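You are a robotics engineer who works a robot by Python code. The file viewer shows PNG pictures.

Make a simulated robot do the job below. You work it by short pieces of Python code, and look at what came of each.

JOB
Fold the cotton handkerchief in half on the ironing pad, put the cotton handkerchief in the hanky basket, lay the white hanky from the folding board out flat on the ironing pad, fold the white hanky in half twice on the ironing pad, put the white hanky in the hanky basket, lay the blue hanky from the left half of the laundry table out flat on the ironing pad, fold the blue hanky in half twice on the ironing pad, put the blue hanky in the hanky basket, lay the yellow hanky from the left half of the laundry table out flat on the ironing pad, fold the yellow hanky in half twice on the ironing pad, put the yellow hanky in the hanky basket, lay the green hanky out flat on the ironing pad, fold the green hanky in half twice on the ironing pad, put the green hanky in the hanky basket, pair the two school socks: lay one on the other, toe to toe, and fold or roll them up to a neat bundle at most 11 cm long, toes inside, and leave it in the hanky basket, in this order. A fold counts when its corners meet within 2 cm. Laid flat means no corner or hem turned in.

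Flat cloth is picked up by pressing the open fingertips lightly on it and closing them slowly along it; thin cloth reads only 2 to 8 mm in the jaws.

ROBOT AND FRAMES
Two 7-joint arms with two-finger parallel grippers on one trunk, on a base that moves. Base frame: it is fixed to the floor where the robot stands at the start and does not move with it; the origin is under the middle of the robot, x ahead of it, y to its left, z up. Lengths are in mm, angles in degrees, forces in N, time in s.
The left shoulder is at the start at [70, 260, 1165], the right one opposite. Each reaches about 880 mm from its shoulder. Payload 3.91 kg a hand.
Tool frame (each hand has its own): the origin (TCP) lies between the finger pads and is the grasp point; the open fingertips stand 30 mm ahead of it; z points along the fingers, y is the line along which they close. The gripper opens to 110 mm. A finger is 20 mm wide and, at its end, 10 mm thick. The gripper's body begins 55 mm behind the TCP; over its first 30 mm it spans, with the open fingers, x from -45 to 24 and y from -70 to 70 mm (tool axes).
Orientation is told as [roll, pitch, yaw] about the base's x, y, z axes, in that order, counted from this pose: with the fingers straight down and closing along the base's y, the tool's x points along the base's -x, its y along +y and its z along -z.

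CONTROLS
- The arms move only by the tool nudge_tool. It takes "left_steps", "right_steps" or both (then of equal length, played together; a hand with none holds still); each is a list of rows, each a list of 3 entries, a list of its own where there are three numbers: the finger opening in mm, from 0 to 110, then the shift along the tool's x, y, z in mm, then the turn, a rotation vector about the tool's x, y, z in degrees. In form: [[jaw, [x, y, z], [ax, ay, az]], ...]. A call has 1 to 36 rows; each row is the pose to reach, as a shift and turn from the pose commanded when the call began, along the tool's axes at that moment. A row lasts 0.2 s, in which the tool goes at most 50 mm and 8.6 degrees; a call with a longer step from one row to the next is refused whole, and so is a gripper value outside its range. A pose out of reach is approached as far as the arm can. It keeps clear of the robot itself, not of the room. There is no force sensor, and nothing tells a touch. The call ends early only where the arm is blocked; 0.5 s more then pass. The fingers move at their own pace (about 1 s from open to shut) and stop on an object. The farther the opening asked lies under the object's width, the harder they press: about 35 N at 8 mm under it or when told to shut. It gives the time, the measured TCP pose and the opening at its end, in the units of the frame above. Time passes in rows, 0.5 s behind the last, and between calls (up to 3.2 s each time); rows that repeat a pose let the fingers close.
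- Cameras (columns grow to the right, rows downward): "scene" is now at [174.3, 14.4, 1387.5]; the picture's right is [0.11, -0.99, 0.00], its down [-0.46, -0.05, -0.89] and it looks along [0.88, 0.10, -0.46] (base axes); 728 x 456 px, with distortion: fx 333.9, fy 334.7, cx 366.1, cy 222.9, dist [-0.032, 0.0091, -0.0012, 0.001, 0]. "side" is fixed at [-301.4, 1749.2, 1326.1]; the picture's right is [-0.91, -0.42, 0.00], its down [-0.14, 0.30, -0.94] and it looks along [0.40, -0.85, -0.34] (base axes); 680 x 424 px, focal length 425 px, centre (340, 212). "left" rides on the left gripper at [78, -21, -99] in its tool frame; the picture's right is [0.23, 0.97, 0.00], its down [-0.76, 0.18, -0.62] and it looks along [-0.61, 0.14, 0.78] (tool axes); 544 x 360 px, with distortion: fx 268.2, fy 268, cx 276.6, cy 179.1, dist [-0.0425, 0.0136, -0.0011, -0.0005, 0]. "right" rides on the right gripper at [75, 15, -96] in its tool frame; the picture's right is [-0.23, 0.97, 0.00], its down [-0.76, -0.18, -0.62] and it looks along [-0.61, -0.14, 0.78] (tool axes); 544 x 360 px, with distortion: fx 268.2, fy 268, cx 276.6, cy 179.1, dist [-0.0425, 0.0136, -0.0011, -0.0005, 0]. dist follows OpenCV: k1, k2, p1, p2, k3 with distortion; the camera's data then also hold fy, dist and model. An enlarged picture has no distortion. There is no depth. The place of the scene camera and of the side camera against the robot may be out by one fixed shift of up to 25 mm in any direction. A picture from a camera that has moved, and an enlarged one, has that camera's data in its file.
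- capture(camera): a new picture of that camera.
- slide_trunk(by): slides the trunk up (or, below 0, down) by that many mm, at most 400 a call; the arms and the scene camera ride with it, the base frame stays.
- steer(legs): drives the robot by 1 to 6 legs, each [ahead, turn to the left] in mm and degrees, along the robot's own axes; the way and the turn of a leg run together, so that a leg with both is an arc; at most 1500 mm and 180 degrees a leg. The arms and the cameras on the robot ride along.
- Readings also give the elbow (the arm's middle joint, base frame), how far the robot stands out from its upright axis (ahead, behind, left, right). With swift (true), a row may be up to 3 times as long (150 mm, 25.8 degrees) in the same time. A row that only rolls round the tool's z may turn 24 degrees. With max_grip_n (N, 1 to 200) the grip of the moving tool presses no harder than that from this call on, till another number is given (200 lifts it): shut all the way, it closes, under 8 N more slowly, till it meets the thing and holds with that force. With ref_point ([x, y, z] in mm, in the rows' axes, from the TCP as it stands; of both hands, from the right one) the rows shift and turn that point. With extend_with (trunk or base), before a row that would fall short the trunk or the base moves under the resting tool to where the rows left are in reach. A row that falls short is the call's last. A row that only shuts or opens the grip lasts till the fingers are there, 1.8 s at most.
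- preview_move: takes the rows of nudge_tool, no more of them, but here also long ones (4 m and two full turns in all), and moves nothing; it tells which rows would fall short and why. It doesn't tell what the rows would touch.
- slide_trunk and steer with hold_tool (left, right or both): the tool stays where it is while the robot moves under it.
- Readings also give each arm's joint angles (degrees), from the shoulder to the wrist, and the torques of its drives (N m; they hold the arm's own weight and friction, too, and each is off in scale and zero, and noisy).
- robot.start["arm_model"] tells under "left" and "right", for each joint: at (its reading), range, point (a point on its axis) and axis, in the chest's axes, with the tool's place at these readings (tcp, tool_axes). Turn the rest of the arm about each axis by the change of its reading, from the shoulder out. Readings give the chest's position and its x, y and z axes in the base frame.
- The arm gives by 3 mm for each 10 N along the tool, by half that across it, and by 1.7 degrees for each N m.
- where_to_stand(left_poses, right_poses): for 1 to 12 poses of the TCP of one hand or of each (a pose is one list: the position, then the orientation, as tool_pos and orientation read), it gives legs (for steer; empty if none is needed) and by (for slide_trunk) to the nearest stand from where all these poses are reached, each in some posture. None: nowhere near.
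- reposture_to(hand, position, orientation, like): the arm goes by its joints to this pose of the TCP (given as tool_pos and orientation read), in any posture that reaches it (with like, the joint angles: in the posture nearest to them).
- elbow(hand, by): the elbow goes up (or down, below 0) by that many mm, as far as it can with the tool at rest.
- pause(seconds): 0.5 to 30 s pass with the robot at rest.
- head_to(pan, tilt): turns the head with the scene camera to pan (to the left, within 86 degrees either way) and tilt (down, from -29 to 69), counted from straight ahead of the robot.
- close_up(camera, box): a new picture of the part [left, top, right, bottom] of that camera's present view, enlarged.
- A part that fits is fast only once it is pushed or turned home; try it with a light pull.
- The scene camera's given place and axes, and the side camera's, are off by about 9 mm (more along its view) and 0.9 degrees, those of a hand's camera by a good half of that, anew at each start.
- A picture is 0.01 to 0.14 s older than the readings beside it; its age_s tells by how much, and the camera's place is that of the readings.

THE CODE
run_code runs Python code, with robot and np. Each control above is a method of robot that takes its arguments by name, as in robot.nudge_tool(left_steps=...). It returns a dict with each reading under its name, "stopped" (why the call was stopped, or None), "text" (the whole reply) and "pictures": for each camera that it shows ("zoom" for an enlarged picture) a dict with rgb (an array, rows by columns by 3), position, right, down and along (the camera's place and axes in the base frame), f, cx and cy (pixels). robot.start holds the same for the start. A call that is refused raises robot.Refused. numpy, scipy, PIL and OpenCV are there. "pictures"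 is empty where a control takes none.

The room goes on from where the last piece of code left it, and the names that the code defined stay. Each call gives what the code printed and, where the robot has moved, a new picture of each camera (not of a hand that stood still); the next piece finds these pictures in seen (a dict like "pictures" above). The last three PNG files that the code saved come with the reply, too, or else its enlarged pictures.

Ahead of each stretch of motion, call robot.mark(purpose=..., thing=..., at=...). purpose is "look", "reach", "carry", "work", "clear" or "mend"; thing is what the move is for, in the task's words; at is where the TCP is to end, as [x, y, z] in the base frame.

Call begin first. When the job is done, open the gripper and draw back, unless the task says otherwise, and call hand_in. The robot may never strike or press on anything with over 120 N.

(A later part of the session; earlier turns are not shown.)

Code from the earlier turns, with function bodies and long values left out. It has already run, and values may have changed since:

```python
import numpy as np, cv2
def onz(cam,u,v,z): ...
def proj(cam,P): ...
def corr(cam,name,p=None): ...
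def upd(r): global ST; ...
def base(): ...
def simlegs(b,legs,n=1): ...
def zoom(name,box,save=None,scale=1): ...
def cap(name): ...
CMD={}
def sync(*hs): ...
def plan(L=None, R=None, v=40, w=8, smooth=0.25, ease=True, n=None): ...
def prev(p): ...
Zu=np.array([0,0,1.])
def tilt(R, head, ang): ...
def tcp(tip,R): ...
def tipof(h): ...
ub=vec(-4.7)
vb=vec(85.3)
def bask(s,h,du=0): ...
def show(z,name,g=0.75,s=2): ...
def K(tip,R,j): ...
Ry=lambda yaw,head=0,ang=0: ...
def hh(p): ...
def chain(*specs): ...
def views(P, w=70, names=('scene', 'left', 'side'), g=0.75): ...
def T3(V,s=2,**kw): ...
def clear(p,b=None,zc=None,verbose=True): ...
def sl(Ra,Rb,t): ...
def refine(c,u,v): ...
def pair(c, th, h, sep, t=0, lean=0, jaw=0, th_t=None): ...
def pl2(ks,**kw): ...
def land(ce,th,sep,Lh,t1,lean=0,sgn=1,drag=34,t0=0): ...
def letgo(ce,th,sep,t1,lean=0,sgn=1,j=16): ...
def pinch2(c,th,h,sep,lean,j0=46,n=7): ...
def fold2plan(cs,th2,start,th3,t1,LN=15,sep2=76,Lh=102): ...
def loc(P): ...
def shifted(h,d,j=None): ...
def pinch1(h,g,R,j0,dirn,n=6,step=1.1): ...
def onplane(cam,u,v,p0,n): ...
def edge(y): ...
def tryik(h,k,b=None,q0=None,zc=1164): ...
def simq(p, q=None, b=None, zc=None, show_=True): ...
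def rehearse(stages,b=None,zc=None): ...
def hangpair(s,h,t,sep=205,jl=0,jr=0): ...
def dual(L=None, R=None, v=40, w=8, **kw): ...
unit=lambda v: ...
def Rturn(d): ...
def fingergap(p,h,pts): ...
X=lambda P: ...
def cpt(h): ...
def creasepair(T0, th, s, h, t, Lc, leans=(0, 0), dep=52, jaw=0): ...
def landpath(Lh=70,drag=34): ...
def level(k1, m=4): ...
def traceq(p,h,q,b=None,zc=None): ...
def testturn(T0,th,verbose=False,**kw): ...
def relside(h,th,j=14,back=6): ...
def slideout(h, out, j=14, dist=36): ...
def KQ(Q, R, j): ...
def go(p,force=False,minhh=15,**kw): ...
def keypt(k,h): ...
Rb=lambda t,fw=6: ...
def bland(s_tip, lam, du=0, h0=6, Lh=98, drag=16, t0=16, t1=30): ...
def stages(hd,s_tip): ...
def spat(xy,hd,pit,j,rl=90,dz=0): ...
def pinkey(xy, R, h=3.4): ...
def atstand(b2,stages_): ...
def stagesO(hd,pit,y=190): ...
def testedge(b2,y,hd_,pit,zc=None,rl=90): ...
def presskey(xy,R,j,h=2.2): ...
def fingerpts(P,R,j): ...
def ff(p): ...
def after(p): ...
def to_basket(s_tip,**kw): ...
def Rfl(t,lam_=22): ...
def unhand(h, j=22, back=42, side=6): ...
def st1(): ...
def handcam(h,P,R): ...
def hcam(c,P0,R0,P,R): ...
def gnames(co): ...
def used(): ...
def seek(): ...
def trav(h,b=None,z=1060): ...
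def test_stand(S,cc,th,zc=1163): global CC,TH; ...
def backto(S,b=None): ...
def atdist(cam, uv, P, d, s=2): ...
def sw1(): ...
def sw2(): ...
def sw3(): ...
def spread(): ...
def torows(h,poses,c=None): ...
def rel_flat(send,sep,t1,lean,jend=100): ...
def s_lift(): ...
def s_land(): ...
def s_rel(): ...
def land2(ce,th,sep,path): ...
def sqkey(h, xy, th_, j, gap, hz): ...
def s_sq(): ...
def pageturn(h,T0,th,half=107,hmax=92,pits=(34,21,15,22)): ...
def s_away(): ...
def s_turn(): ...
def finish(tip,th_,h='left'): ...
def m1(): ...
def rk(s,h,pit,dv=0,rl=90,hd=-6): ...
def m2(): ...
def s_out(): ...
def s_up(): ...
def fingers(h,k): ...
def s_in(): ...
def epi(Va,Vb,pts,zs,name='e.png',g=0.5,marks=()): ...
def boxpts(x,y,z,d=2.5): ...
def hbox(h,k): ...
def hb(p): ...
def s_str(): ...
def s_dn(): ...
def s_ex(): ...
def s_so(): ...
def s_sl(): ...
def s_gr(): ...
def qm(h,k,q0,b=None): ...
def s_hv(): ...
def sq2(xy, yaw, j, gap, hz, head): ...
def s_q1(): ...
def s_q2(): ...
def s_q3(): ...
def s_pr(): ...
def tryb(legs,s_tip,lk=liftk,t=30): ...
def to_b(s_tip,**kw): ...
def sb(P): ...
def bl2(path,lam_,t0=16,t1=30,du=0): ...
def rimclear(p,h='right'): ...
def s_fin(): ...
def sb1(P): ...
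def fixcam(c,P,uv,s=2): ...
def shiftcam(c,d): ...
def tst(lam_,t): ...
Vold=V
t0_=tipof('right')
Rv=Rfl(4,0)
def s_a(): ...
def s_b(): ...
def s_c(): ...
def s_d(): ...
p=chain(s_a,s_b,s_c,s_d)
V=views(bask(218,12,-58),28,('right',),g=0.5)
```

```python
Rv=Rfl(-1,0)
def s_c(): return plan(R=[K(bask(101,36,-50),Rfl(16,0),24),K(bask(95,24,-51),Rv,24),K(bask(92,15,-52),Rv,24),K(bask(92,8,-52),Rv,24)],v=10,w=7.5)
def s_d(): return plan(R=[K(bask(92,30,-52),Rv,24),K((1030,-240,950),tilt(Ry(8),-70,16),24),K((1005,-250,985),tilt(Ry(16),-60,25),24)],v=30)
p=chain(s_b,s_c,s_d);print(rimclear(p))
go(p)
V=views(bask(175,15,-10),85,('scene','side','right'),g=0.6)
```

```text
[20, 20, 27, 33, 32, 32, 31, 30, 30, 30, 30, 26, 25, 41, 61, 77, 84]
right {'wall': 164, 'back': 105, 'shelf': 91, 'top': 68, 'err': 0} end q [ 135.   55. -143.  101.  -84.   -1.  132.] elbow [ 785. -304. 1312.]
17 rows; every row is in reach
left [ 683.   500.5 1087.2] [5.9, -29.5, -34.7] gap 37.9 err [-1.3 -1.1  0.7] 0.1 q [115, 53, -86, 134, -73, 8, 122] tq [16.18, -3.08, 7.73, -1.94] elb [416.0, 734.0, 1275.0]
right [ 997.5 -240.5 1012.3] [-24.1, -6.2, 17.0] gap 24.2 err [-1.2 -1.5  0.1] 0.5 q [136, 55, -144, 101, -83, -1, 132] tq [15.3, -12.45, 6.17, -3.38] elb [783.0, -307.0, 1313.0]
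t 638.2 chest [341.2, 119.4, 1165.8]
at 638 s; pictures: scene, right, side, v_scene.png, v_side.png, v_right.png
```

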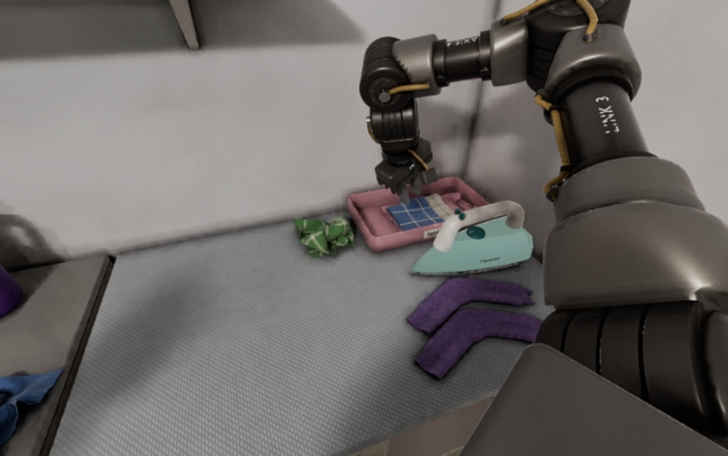

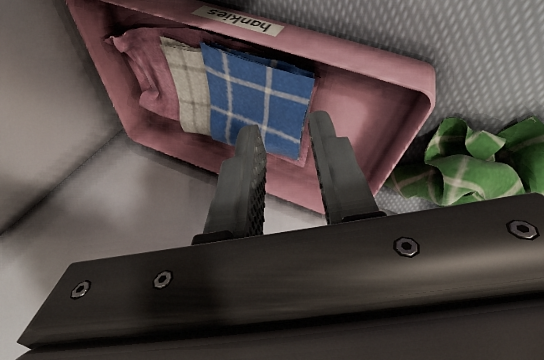

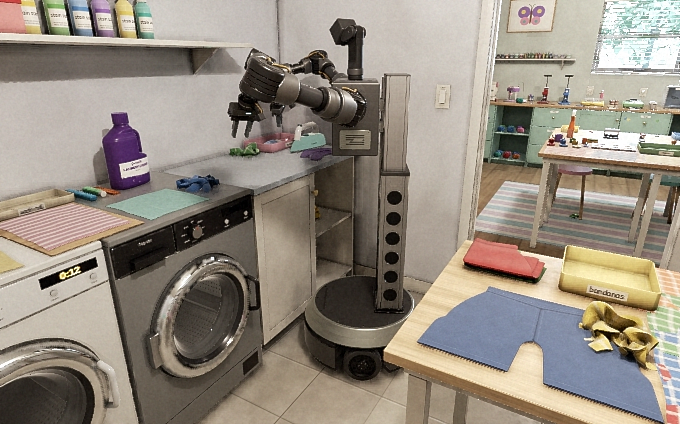

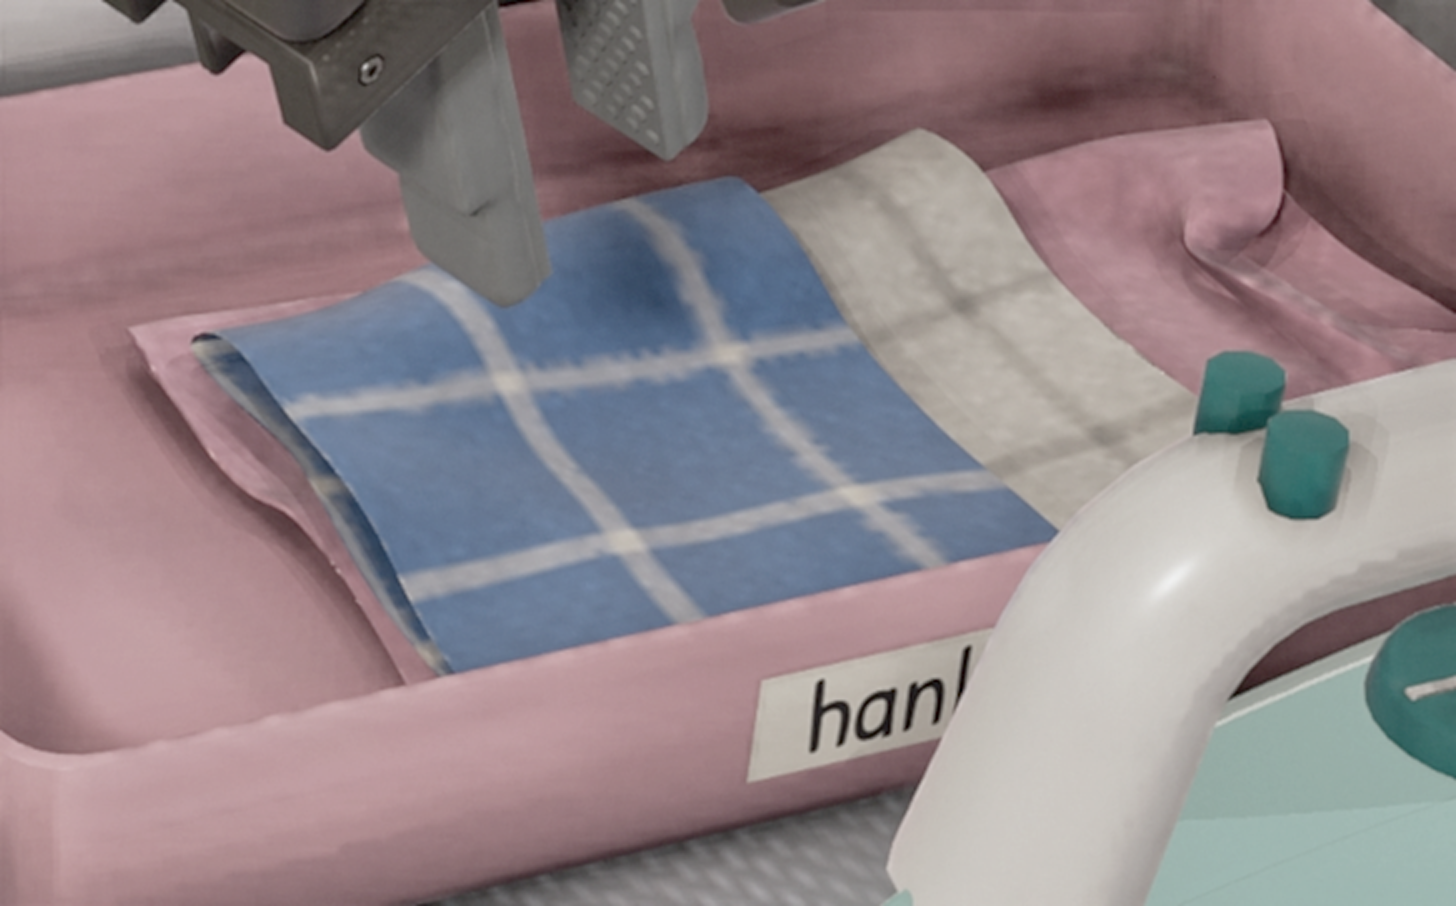

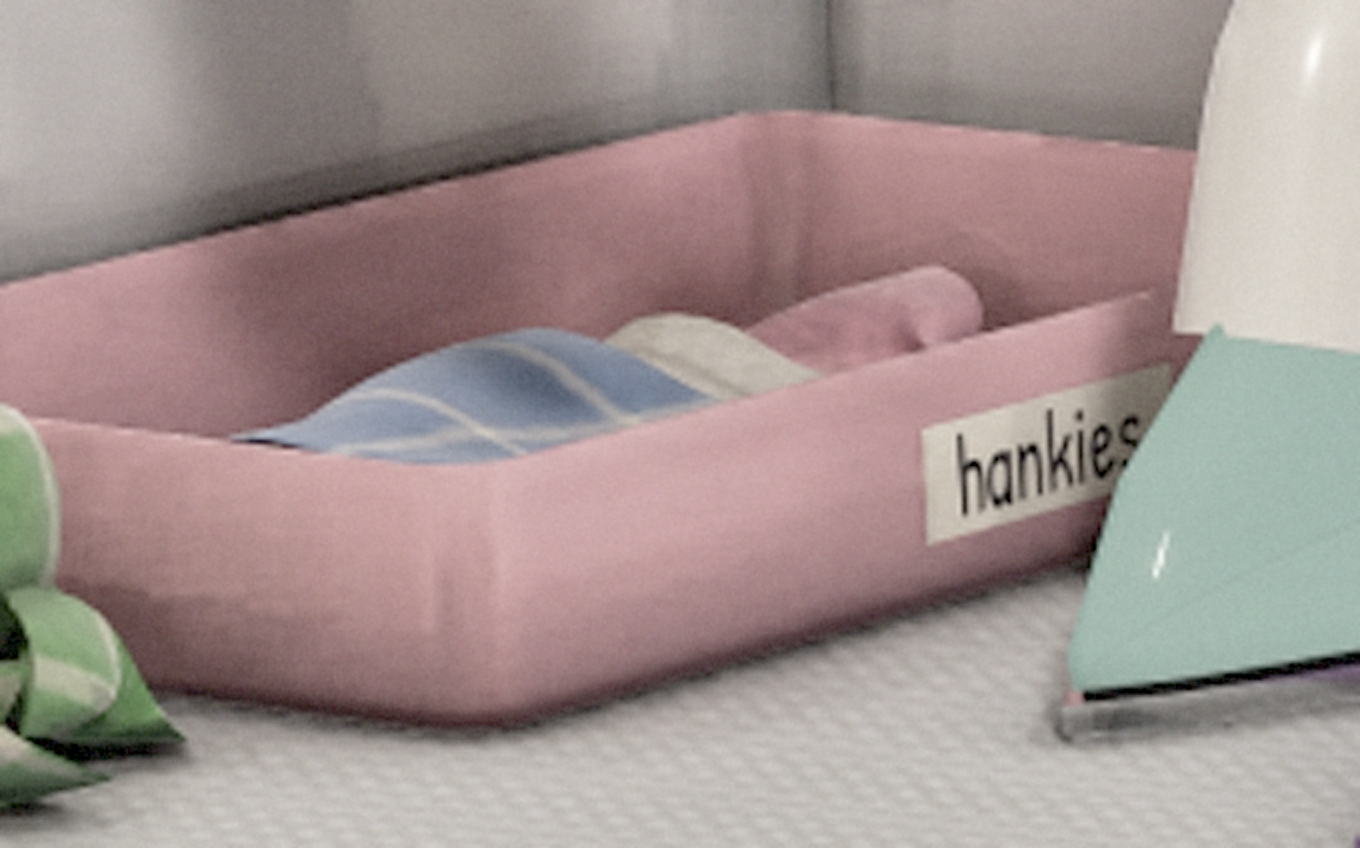

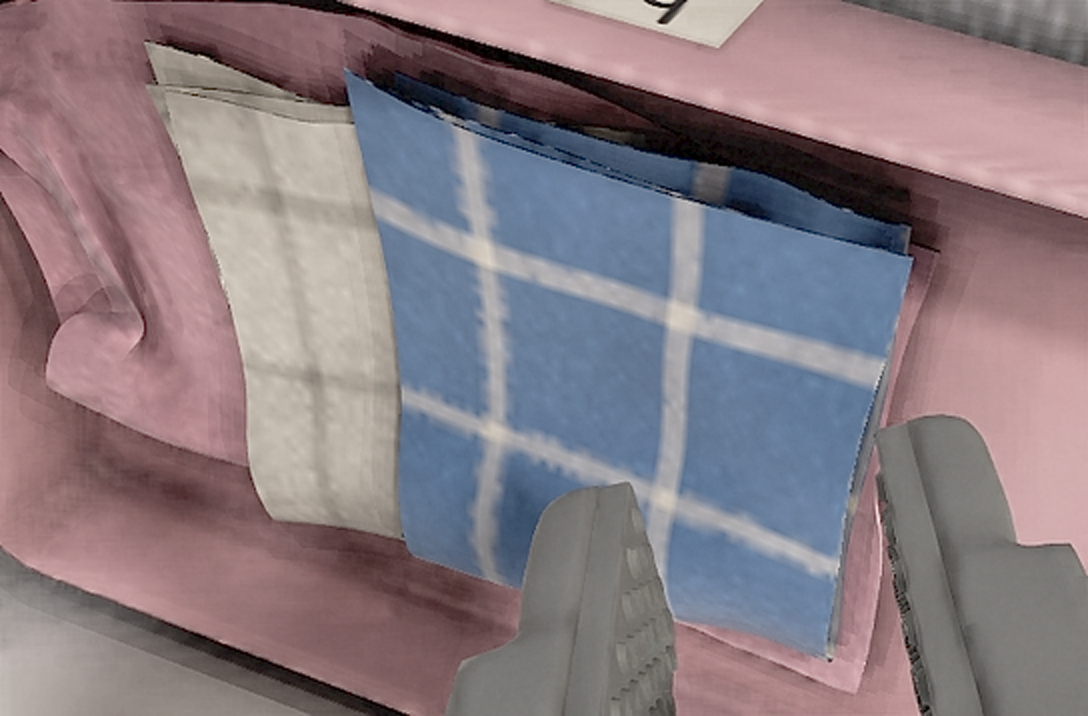

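```python
for nm,uv,z in[('top',(345,68),859),('low2',(397,75),853),('up end',(912,257),853),('low end',(910,226),849)]: print(nm,sb1(onz(V['right'],uv[0]/2,uv[1]/2,z)))
Z=corr(zoom('side',[565,290,675,380]),'side');show(Z,'a.png',0.8,2)
print(Z['rgb'].shape)
print([onz(Z,u/2,v/2,800).round(0) for u,v in((0,0),(1360,0),(0,848),(1360,848))])
```

```text
top [219.  -66.8  16. ]
low2 [210.9 -65.1  10. ]
up end [ 98.9 -58.7  10. ]
low end [101.3 -62.4   6. ]
(424, 680, 3)
[array([-351.,  741.,  800.]), array([-669.,  593.,  800.]), array([-360., 1077.,  800.]), array([-589.,  970.,  800.])]
at 638 s; pictures: a.png
```

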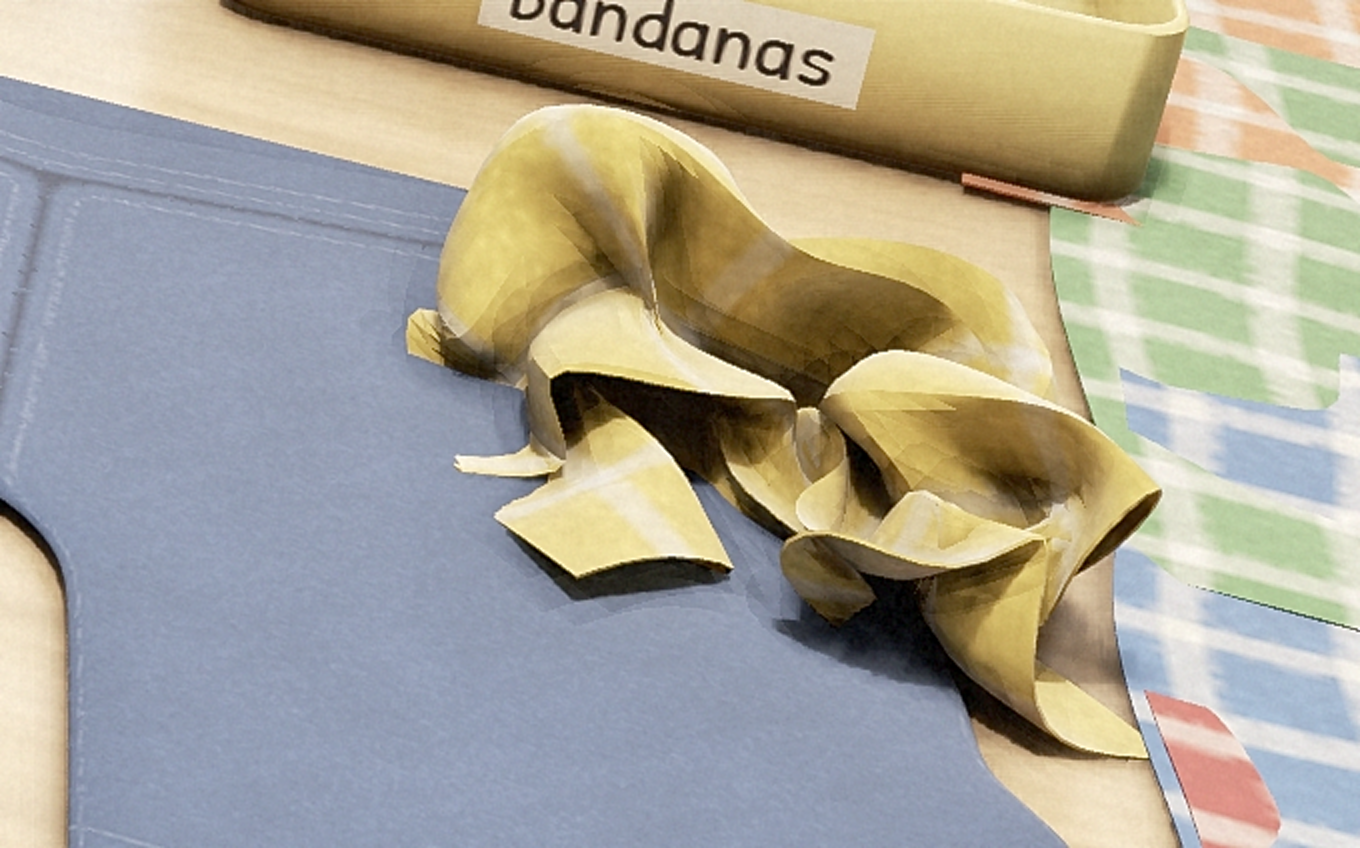

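```python
for nm,uv,z in[('A',(578,577),806),('A hem r',(732,570),803),('A hem l',(497,515),803),('cross',(600,480),808),('B',(1148,757),798),('C',(838,622),803),('hump',(580,110),845),('bandana tray',(230,8),797),('tray r',(1130,205),797)]:
    print(nm,onz(Z,uv[0]/2,uv[1]/2,z).round(0))
cs=cap('side')
print('table',[onz(cs,u,v,796.5).round(0) for u,v in((384,352),(462,241),(600,424))])
for legs in([[0,66],[450,37]],[[0,70],[470,46]],[[0,72],[500,50]]):
    print(legs,simlegs(base(),legs)[-1].round(0))
```

```text
A [-463.  952.  806.]
A hem r [-492.  931.  803.]
A hem l [-451.  931.  803.]
cross [-469.  917.  808.]
B [-560.  954.  798.]
C [-510.  941.  803.]
hump [-467.  826.  845.]
bandana tray [-405.  714.  797.]
tray r [-597.  726.  797.]
table [array([ -93., 1113.,  796.]), array([-135.,  505.,  796.]), array([-454., 1135.,  796.])]
[[0, 66], [450, 37]] [216. 543. 125.]
[[0, 70], [470, 46]] [148. 534. 138.]
[[0, 72], [500, 50]] [106. 543. 144.]
at 638 s; pictures: none, as the robot has not moved
```

```python
kt=trav('right')
robot.mark(purpose='clear',thing='blue hanky (folded)',at=[float(x) for x in kt[0].round(0)])
p=plan(R=[K((955,-150,1035),tilt(Ry(42),-10,24),30),kt],v=48)
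legs=[[0,64],[600,37]];print(simlegs(base(),legs,4).round(0).tolist())
go(p)
robot.mark(purpose='reach',thing='yellow hanky',at=[-530,945,870])
upd(robot.head_to(pan=34,tilt=38))
r=upd(robot.steer(legs=legs));sync();print(r['stopped'],base())
V=views(np.array([-510,900,815.]),100,('scene','left','side'))
```

```text
[[341.0, 119.0, 38.0], [341.0, 119.0, 54.0], [341.0, 119.0, 70.0], [341.0, 119.0, 86.0], [340.0, 269.0, 95.0], [314.0, 417.0, 104.0], [265.0, 558.0, 114.0], [194.0, 690.0, 123.0]]
right {'wall': 126, 'back': 176, 'shelf': 92, 'top': 195, 'err': 0} end q [ 137.   49. -120.  134.  -51.    8.  122.] elbow [ 783. -274. 1351.]
11 rows; every row is in reach
left [ 682.9  500.4 1087.4] [5.9, -29.5, -34.7] gap 37.9 err [-1.4 -1.2  0.9] 0.1 q [115, 53, -86, 134, -73, 8, 122] tq [17.09, -3.56, 6.94, -1.97] elb [416.0, 734.0, 1275.0]
right [ 850.6   81.2 1086.5] [-5.6, -29.6, 78.5] gap 38.3 err [-1.1 -1.1  0.5] 0.2 q [135, 50, -116, 134, -54, 8, 122] tq [13.89, -6.78, 6.19, -4.25] elb [786.0, -277.0, 1342.0]
t 641.0 chest [341.1, 119.3, 1165.2]
None [209.4        695.         122.03878616]
at 649 s; pictures: scene, right, left, side, v_scene.png, v_left.png, v_side.png
```

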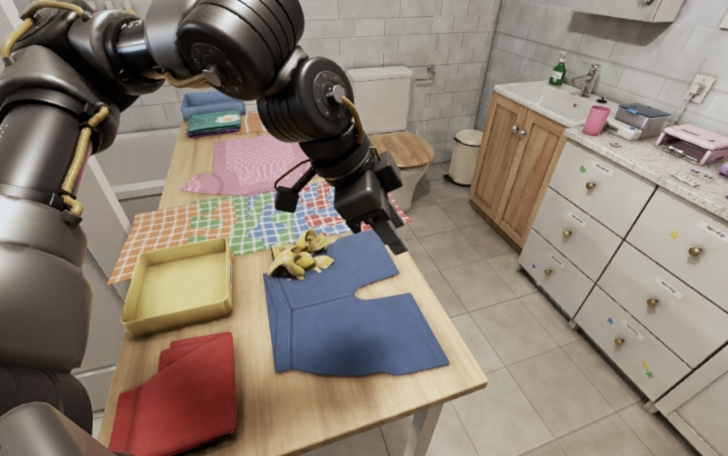

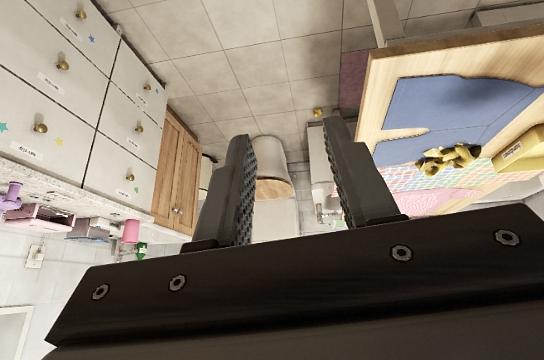

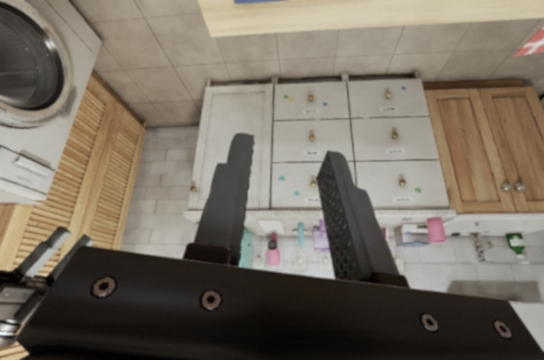

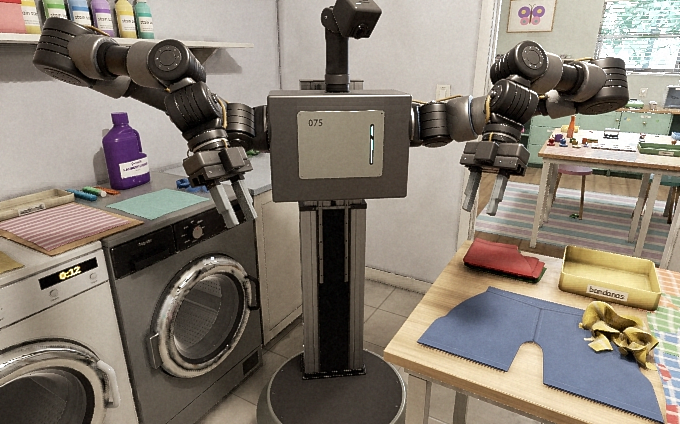

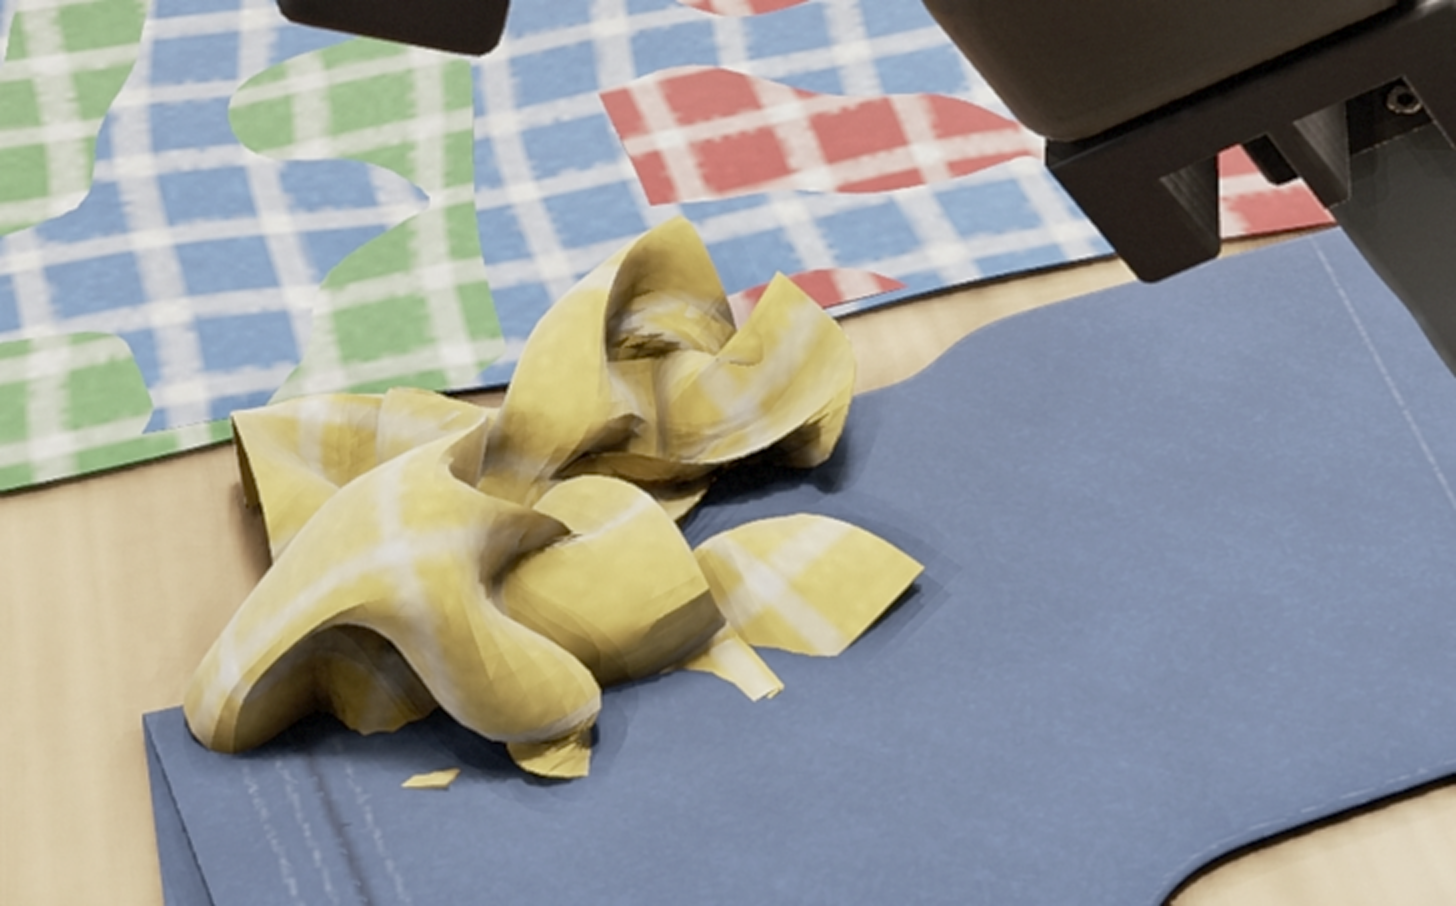

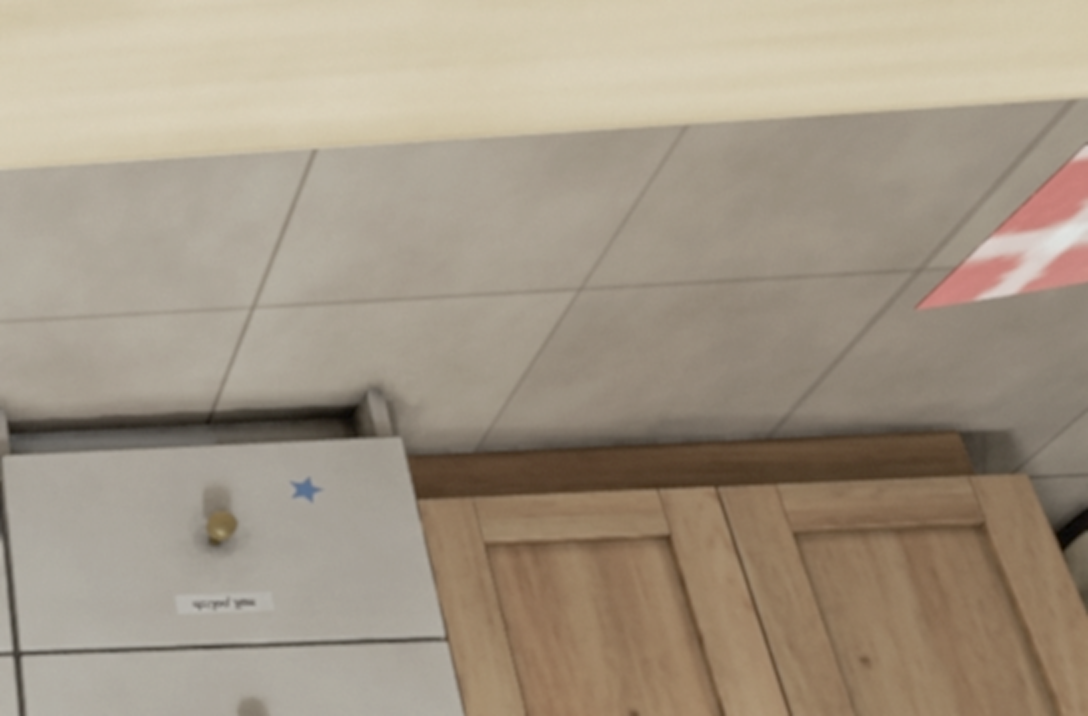

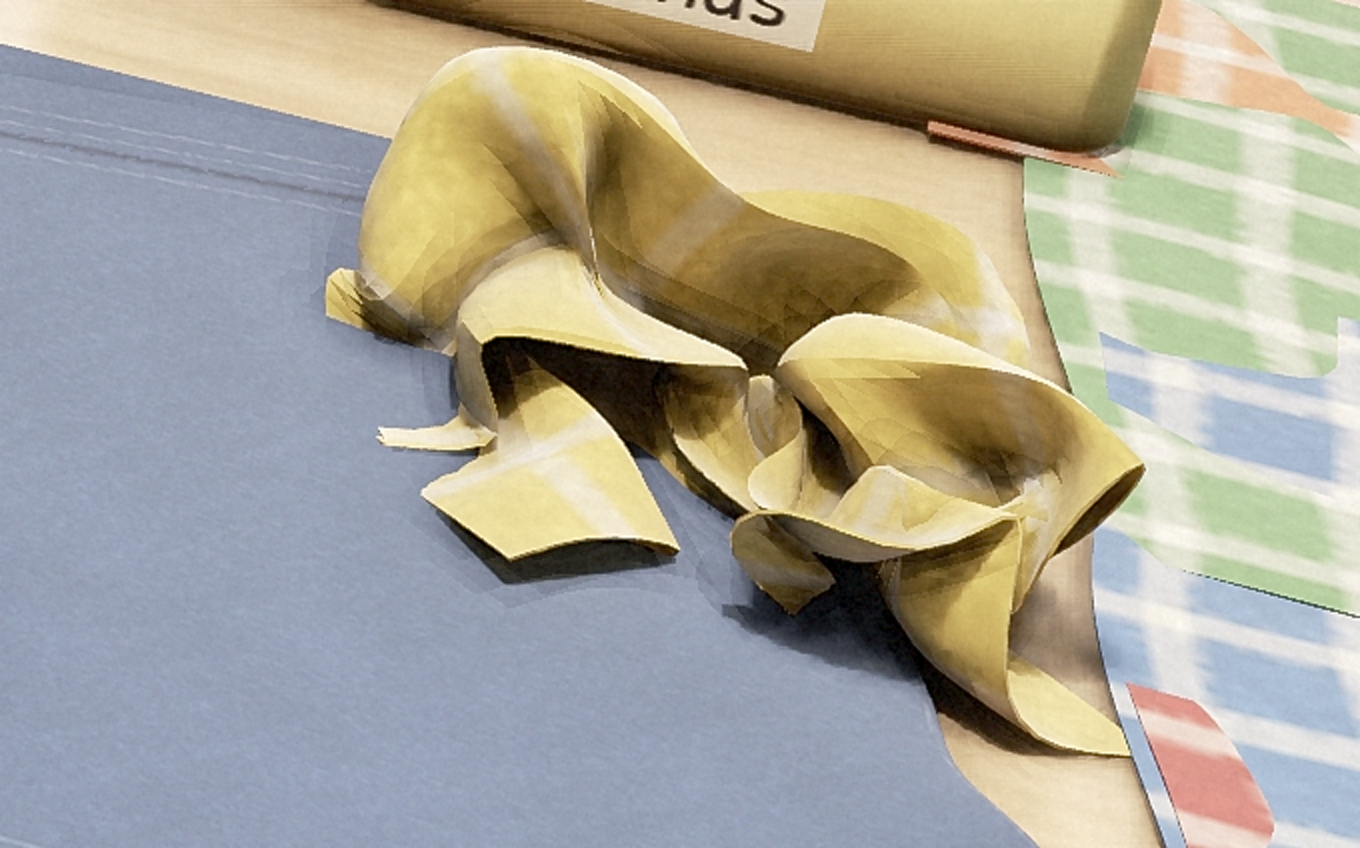

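```python
V.update(views(np.array([-500,910,815.]),90,('right',),g=0.8))
```

```text
at 649 s; pictures: v_right.png
```

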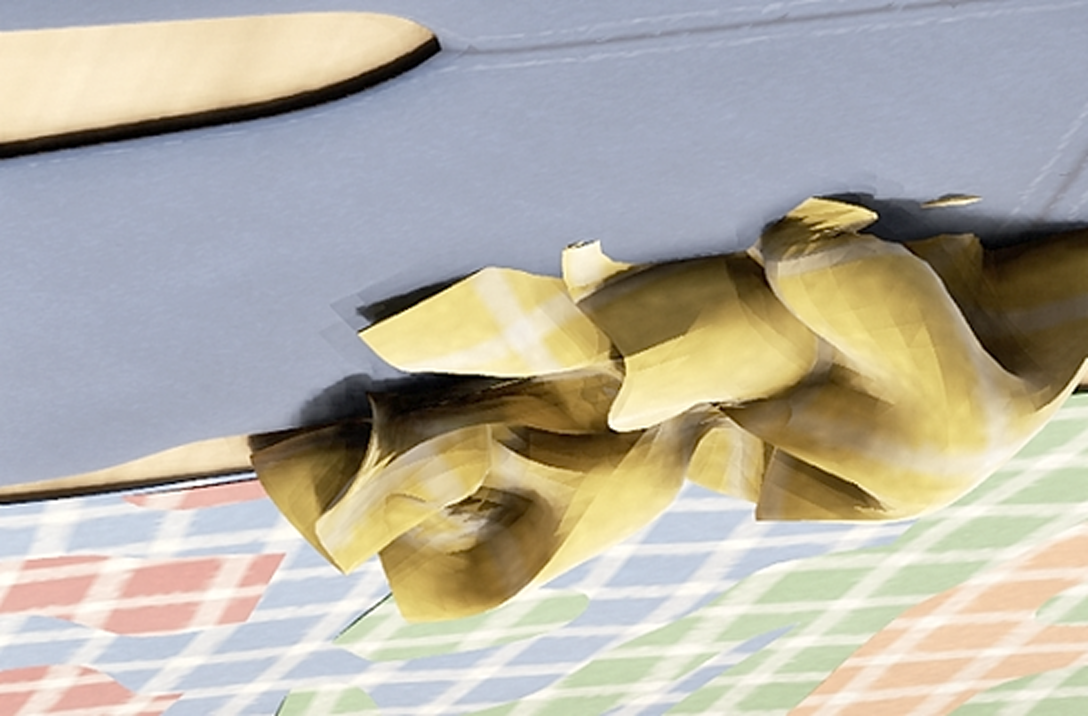

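```python
A_,e=T3(V,side=(510,557),right=(358,333));print('A',A_,e)
print('A hem',T3(V,side=(421,493),right=(485,268)),'cross',T3(V,side=(540,462),right=(525,338)))
print('peak',T3(V,side=(1018,518),right=(345,573)))
print('peak2',T3(V,side=(1144,466),right=(408,622)))
dS=fixcam(V['scene'],A_,(923,568));print(dS.round(1),fixcam(V['scene'],T3(V,side=(1018,518),right=(345,573))[0],(779,272)).round(1))
V4=dict(V);V4['scene']=shiftcam(V['scene'],dS)
print('peak',T3(V4,side=(1018,518),scene=(779,272)),'peak2',T3(V4,side=(1144,466),scene=(680,217)))
print('arch corner',T3(V4,side=(485,342),scene=(706,590),right=(580,303)))
print('arch r',T3(V4,side=(745,367),scene=(590,478)))
print('hem left',T3(V4,side=(735,535),scene=(850,405)))
print('B',onz(V['side'],1130/2,755/2,798).round(0),'kink',onz(V['side'],1012/2,720/2,800).round(0))
```

```text
A [-461.8  958.   814.3] [3.2, 3.2]
A hem (array([-449.9,  934.6,  808.5]), [3.2, 3.2]) cross (array([-469.4,  924.5,  816.3]), [4.4, 4.4])
peak (array([-535.5,  950.9,  842.2]), [3.5, 3.5])
peak2 (array([-555.6,  934.6,  848.8]), [3.9, 3.9])
[ 4.7 30.7  4.3] [ 4.7 30.9  3.5]
peak (array([-536.3,  951.6,  840. ]), [1.8, 1.8]) peak2 (array([-556.5,  934.9,  846.1]), [1.8, 1.8])
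arch corner (array([-459.7,  911.7,  823.2]), [3.2, 3.3, 5.4])
arch r (array([-503.4,  897.3,  825.7]), [0.7, 0.7])
hem left (array([-497. ,  956. ,  828.2]), [4.1, 4.1])
B [-560.  954.  798.] kink [-542.  955.  800.]
at 649 s; pictures: none, as the robot has not moved
```

```python
V5=views(np.array([-530,948,828.]),45,('side','right'),g=0.8)
c=shiftcam(cap('scene'),dS);u,v=proj(c,np.array([-530,948,828.]))[0]
z=shiftcam(corr(zoom('scene',[u-30,v-19,u+30,v+19]),'scene'),dS);show(z,'v_scene.png',0.8,2);V5['scene']=z
```

```text
at 649 s; pictures: v_side.png, v_right.png, v_scene.png
```

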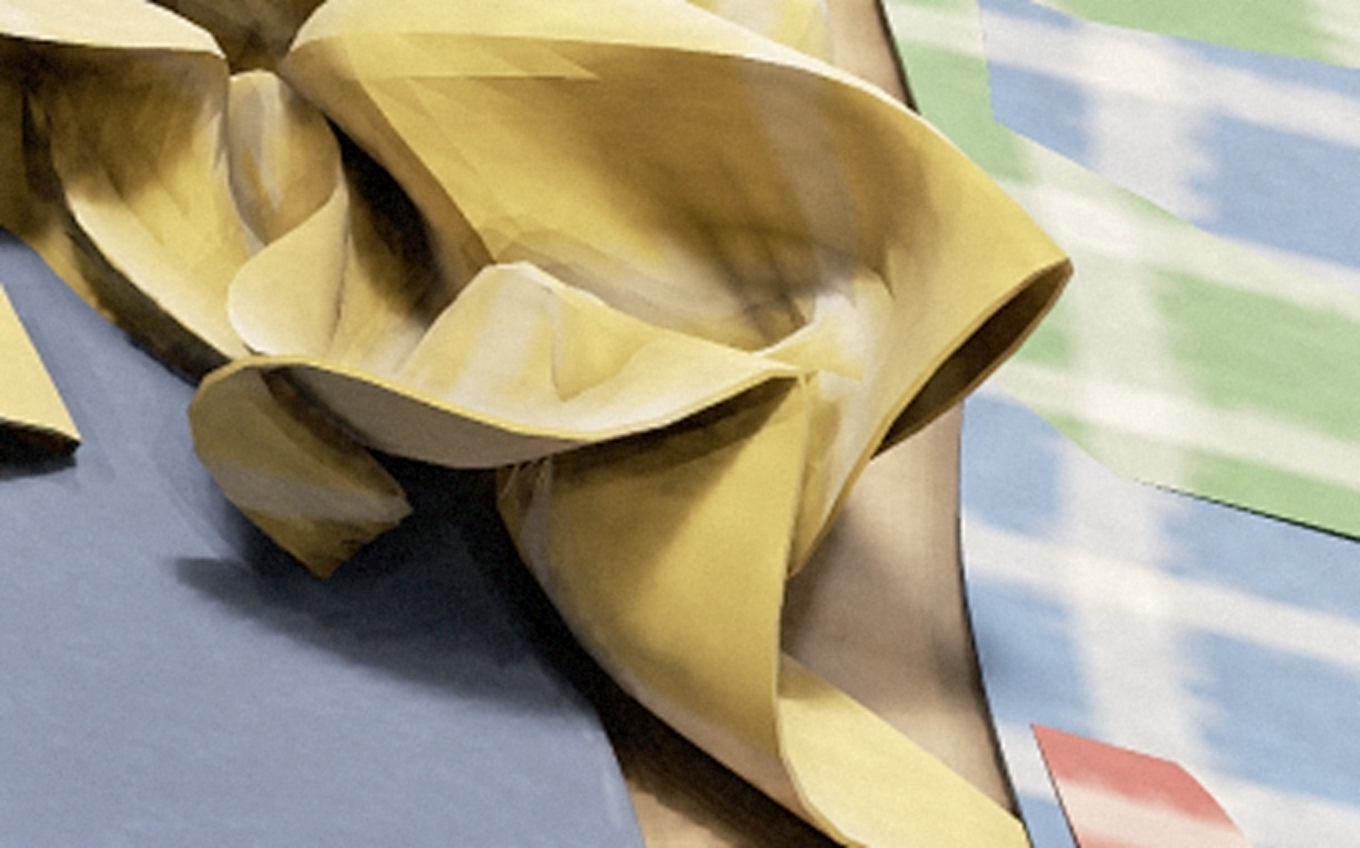

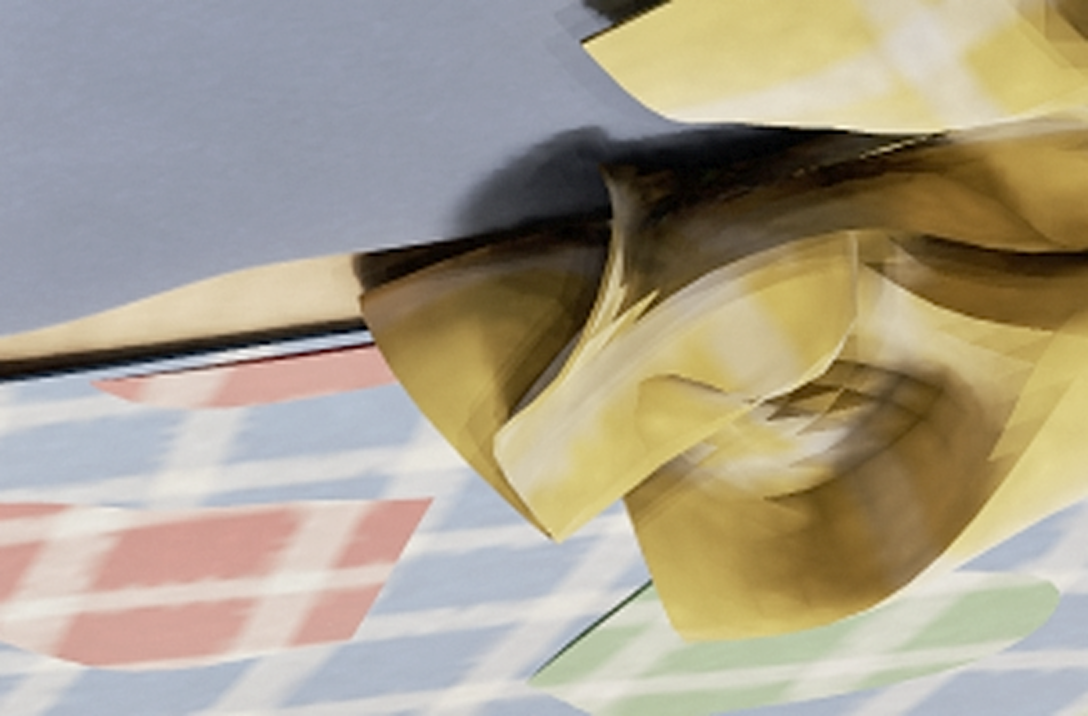

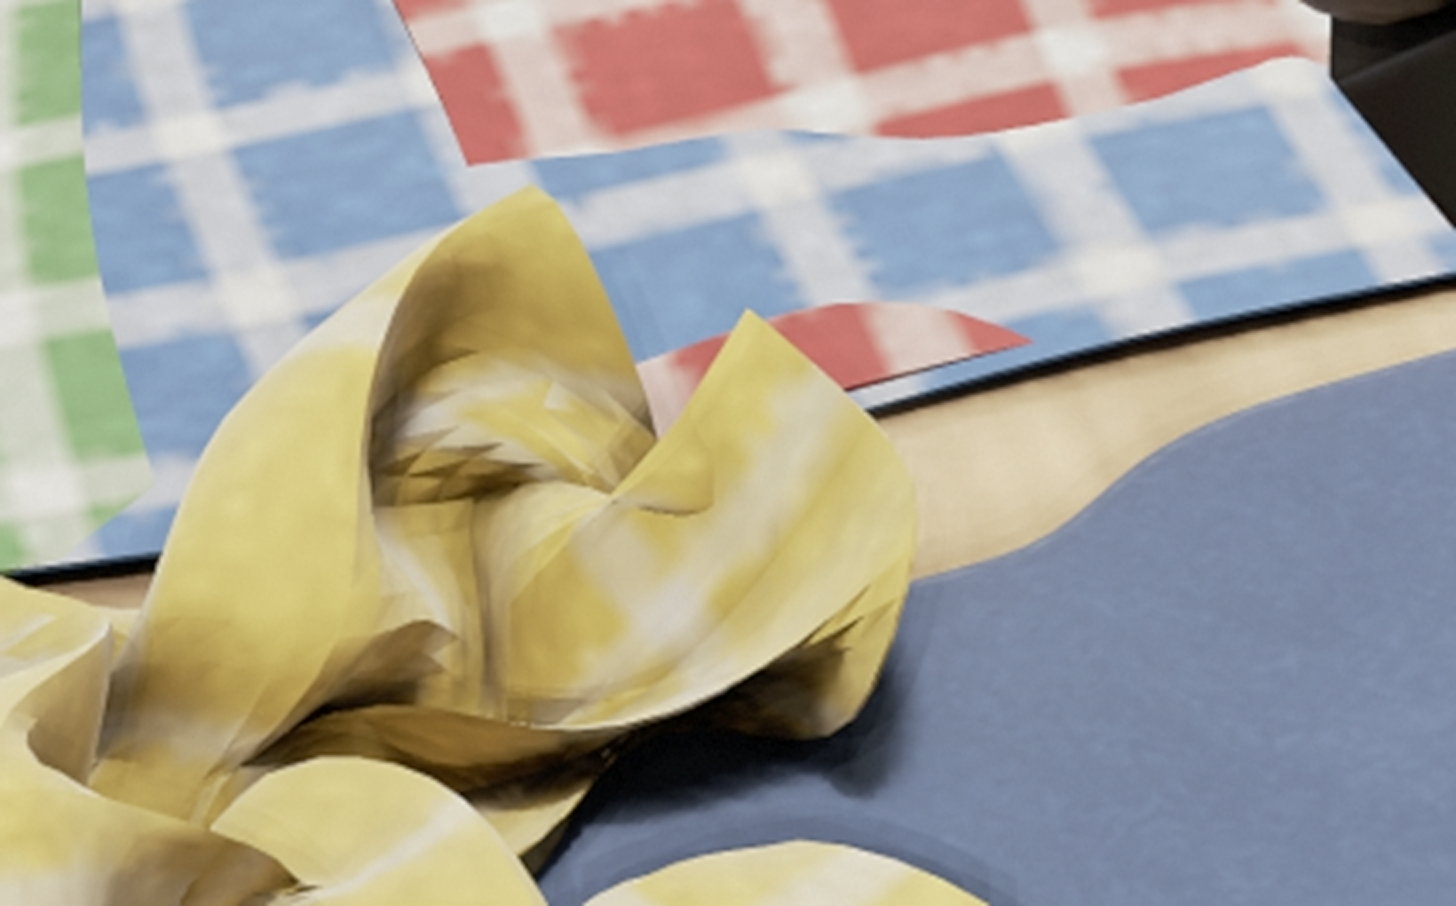

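```python
Rg=Ry(88,120,16);tipg=np.array([-534,947,818.])
p=plan(L=[K(tipg-Rg[:,2]*130+np.array([50,0,10]),sl(CMD['left'][1],Rg,0.75),30),K(tipg-Rg[:,2]*50,Rg,28)],v=42)
simq(p);print(hh(p)[-1])
robot.mark(purpose='reach',thing='yellow hanky',at=[float(x) for x in tcp(tipg,Rg).round(0)])
go(p)
V=views(tipg+Zu*18,50,('left','side'),g=0.8)
```

```text
left margin [56, 78, 44, 12, 6, 107, 52] err 0.3
636
left {'wall': 961, 'back': 999, 'shelf': 999, 'top': 933, 'err': 0} end q [  96.   59. -103.   84.  -68.   -3.   81.] elbow [-427.  639. 1180.]
11 rows; every row is in reach
left [-524.5  928.2  893.5] [8.5, -13.5, 87.2] gap 28.0 err [-1.5  0.3 -1.4] 0.2 q [101, 58, -112, 84, -64, 0, 83] tq [21.12, -1.8, 9.09, 0.55] elb [-427.0, 643.0, 1195.0]
right [ 157.  1203.9 1086.4] [-5.6, -29.6, 178.5] gap 38.3 err [-1.4  0.9 -0.5] 0.1 q [135, 51, -116, 134, -54, 8, 122] tq [14.04, -7.5, 6.16, -4.1] elb [520.9, 1204.0, 1341.0]
t 652.0 chest [208.1, 695.9, 1165.0]
at 652 s; pictures: scene, left, side, v_left.png, v_side.png
```

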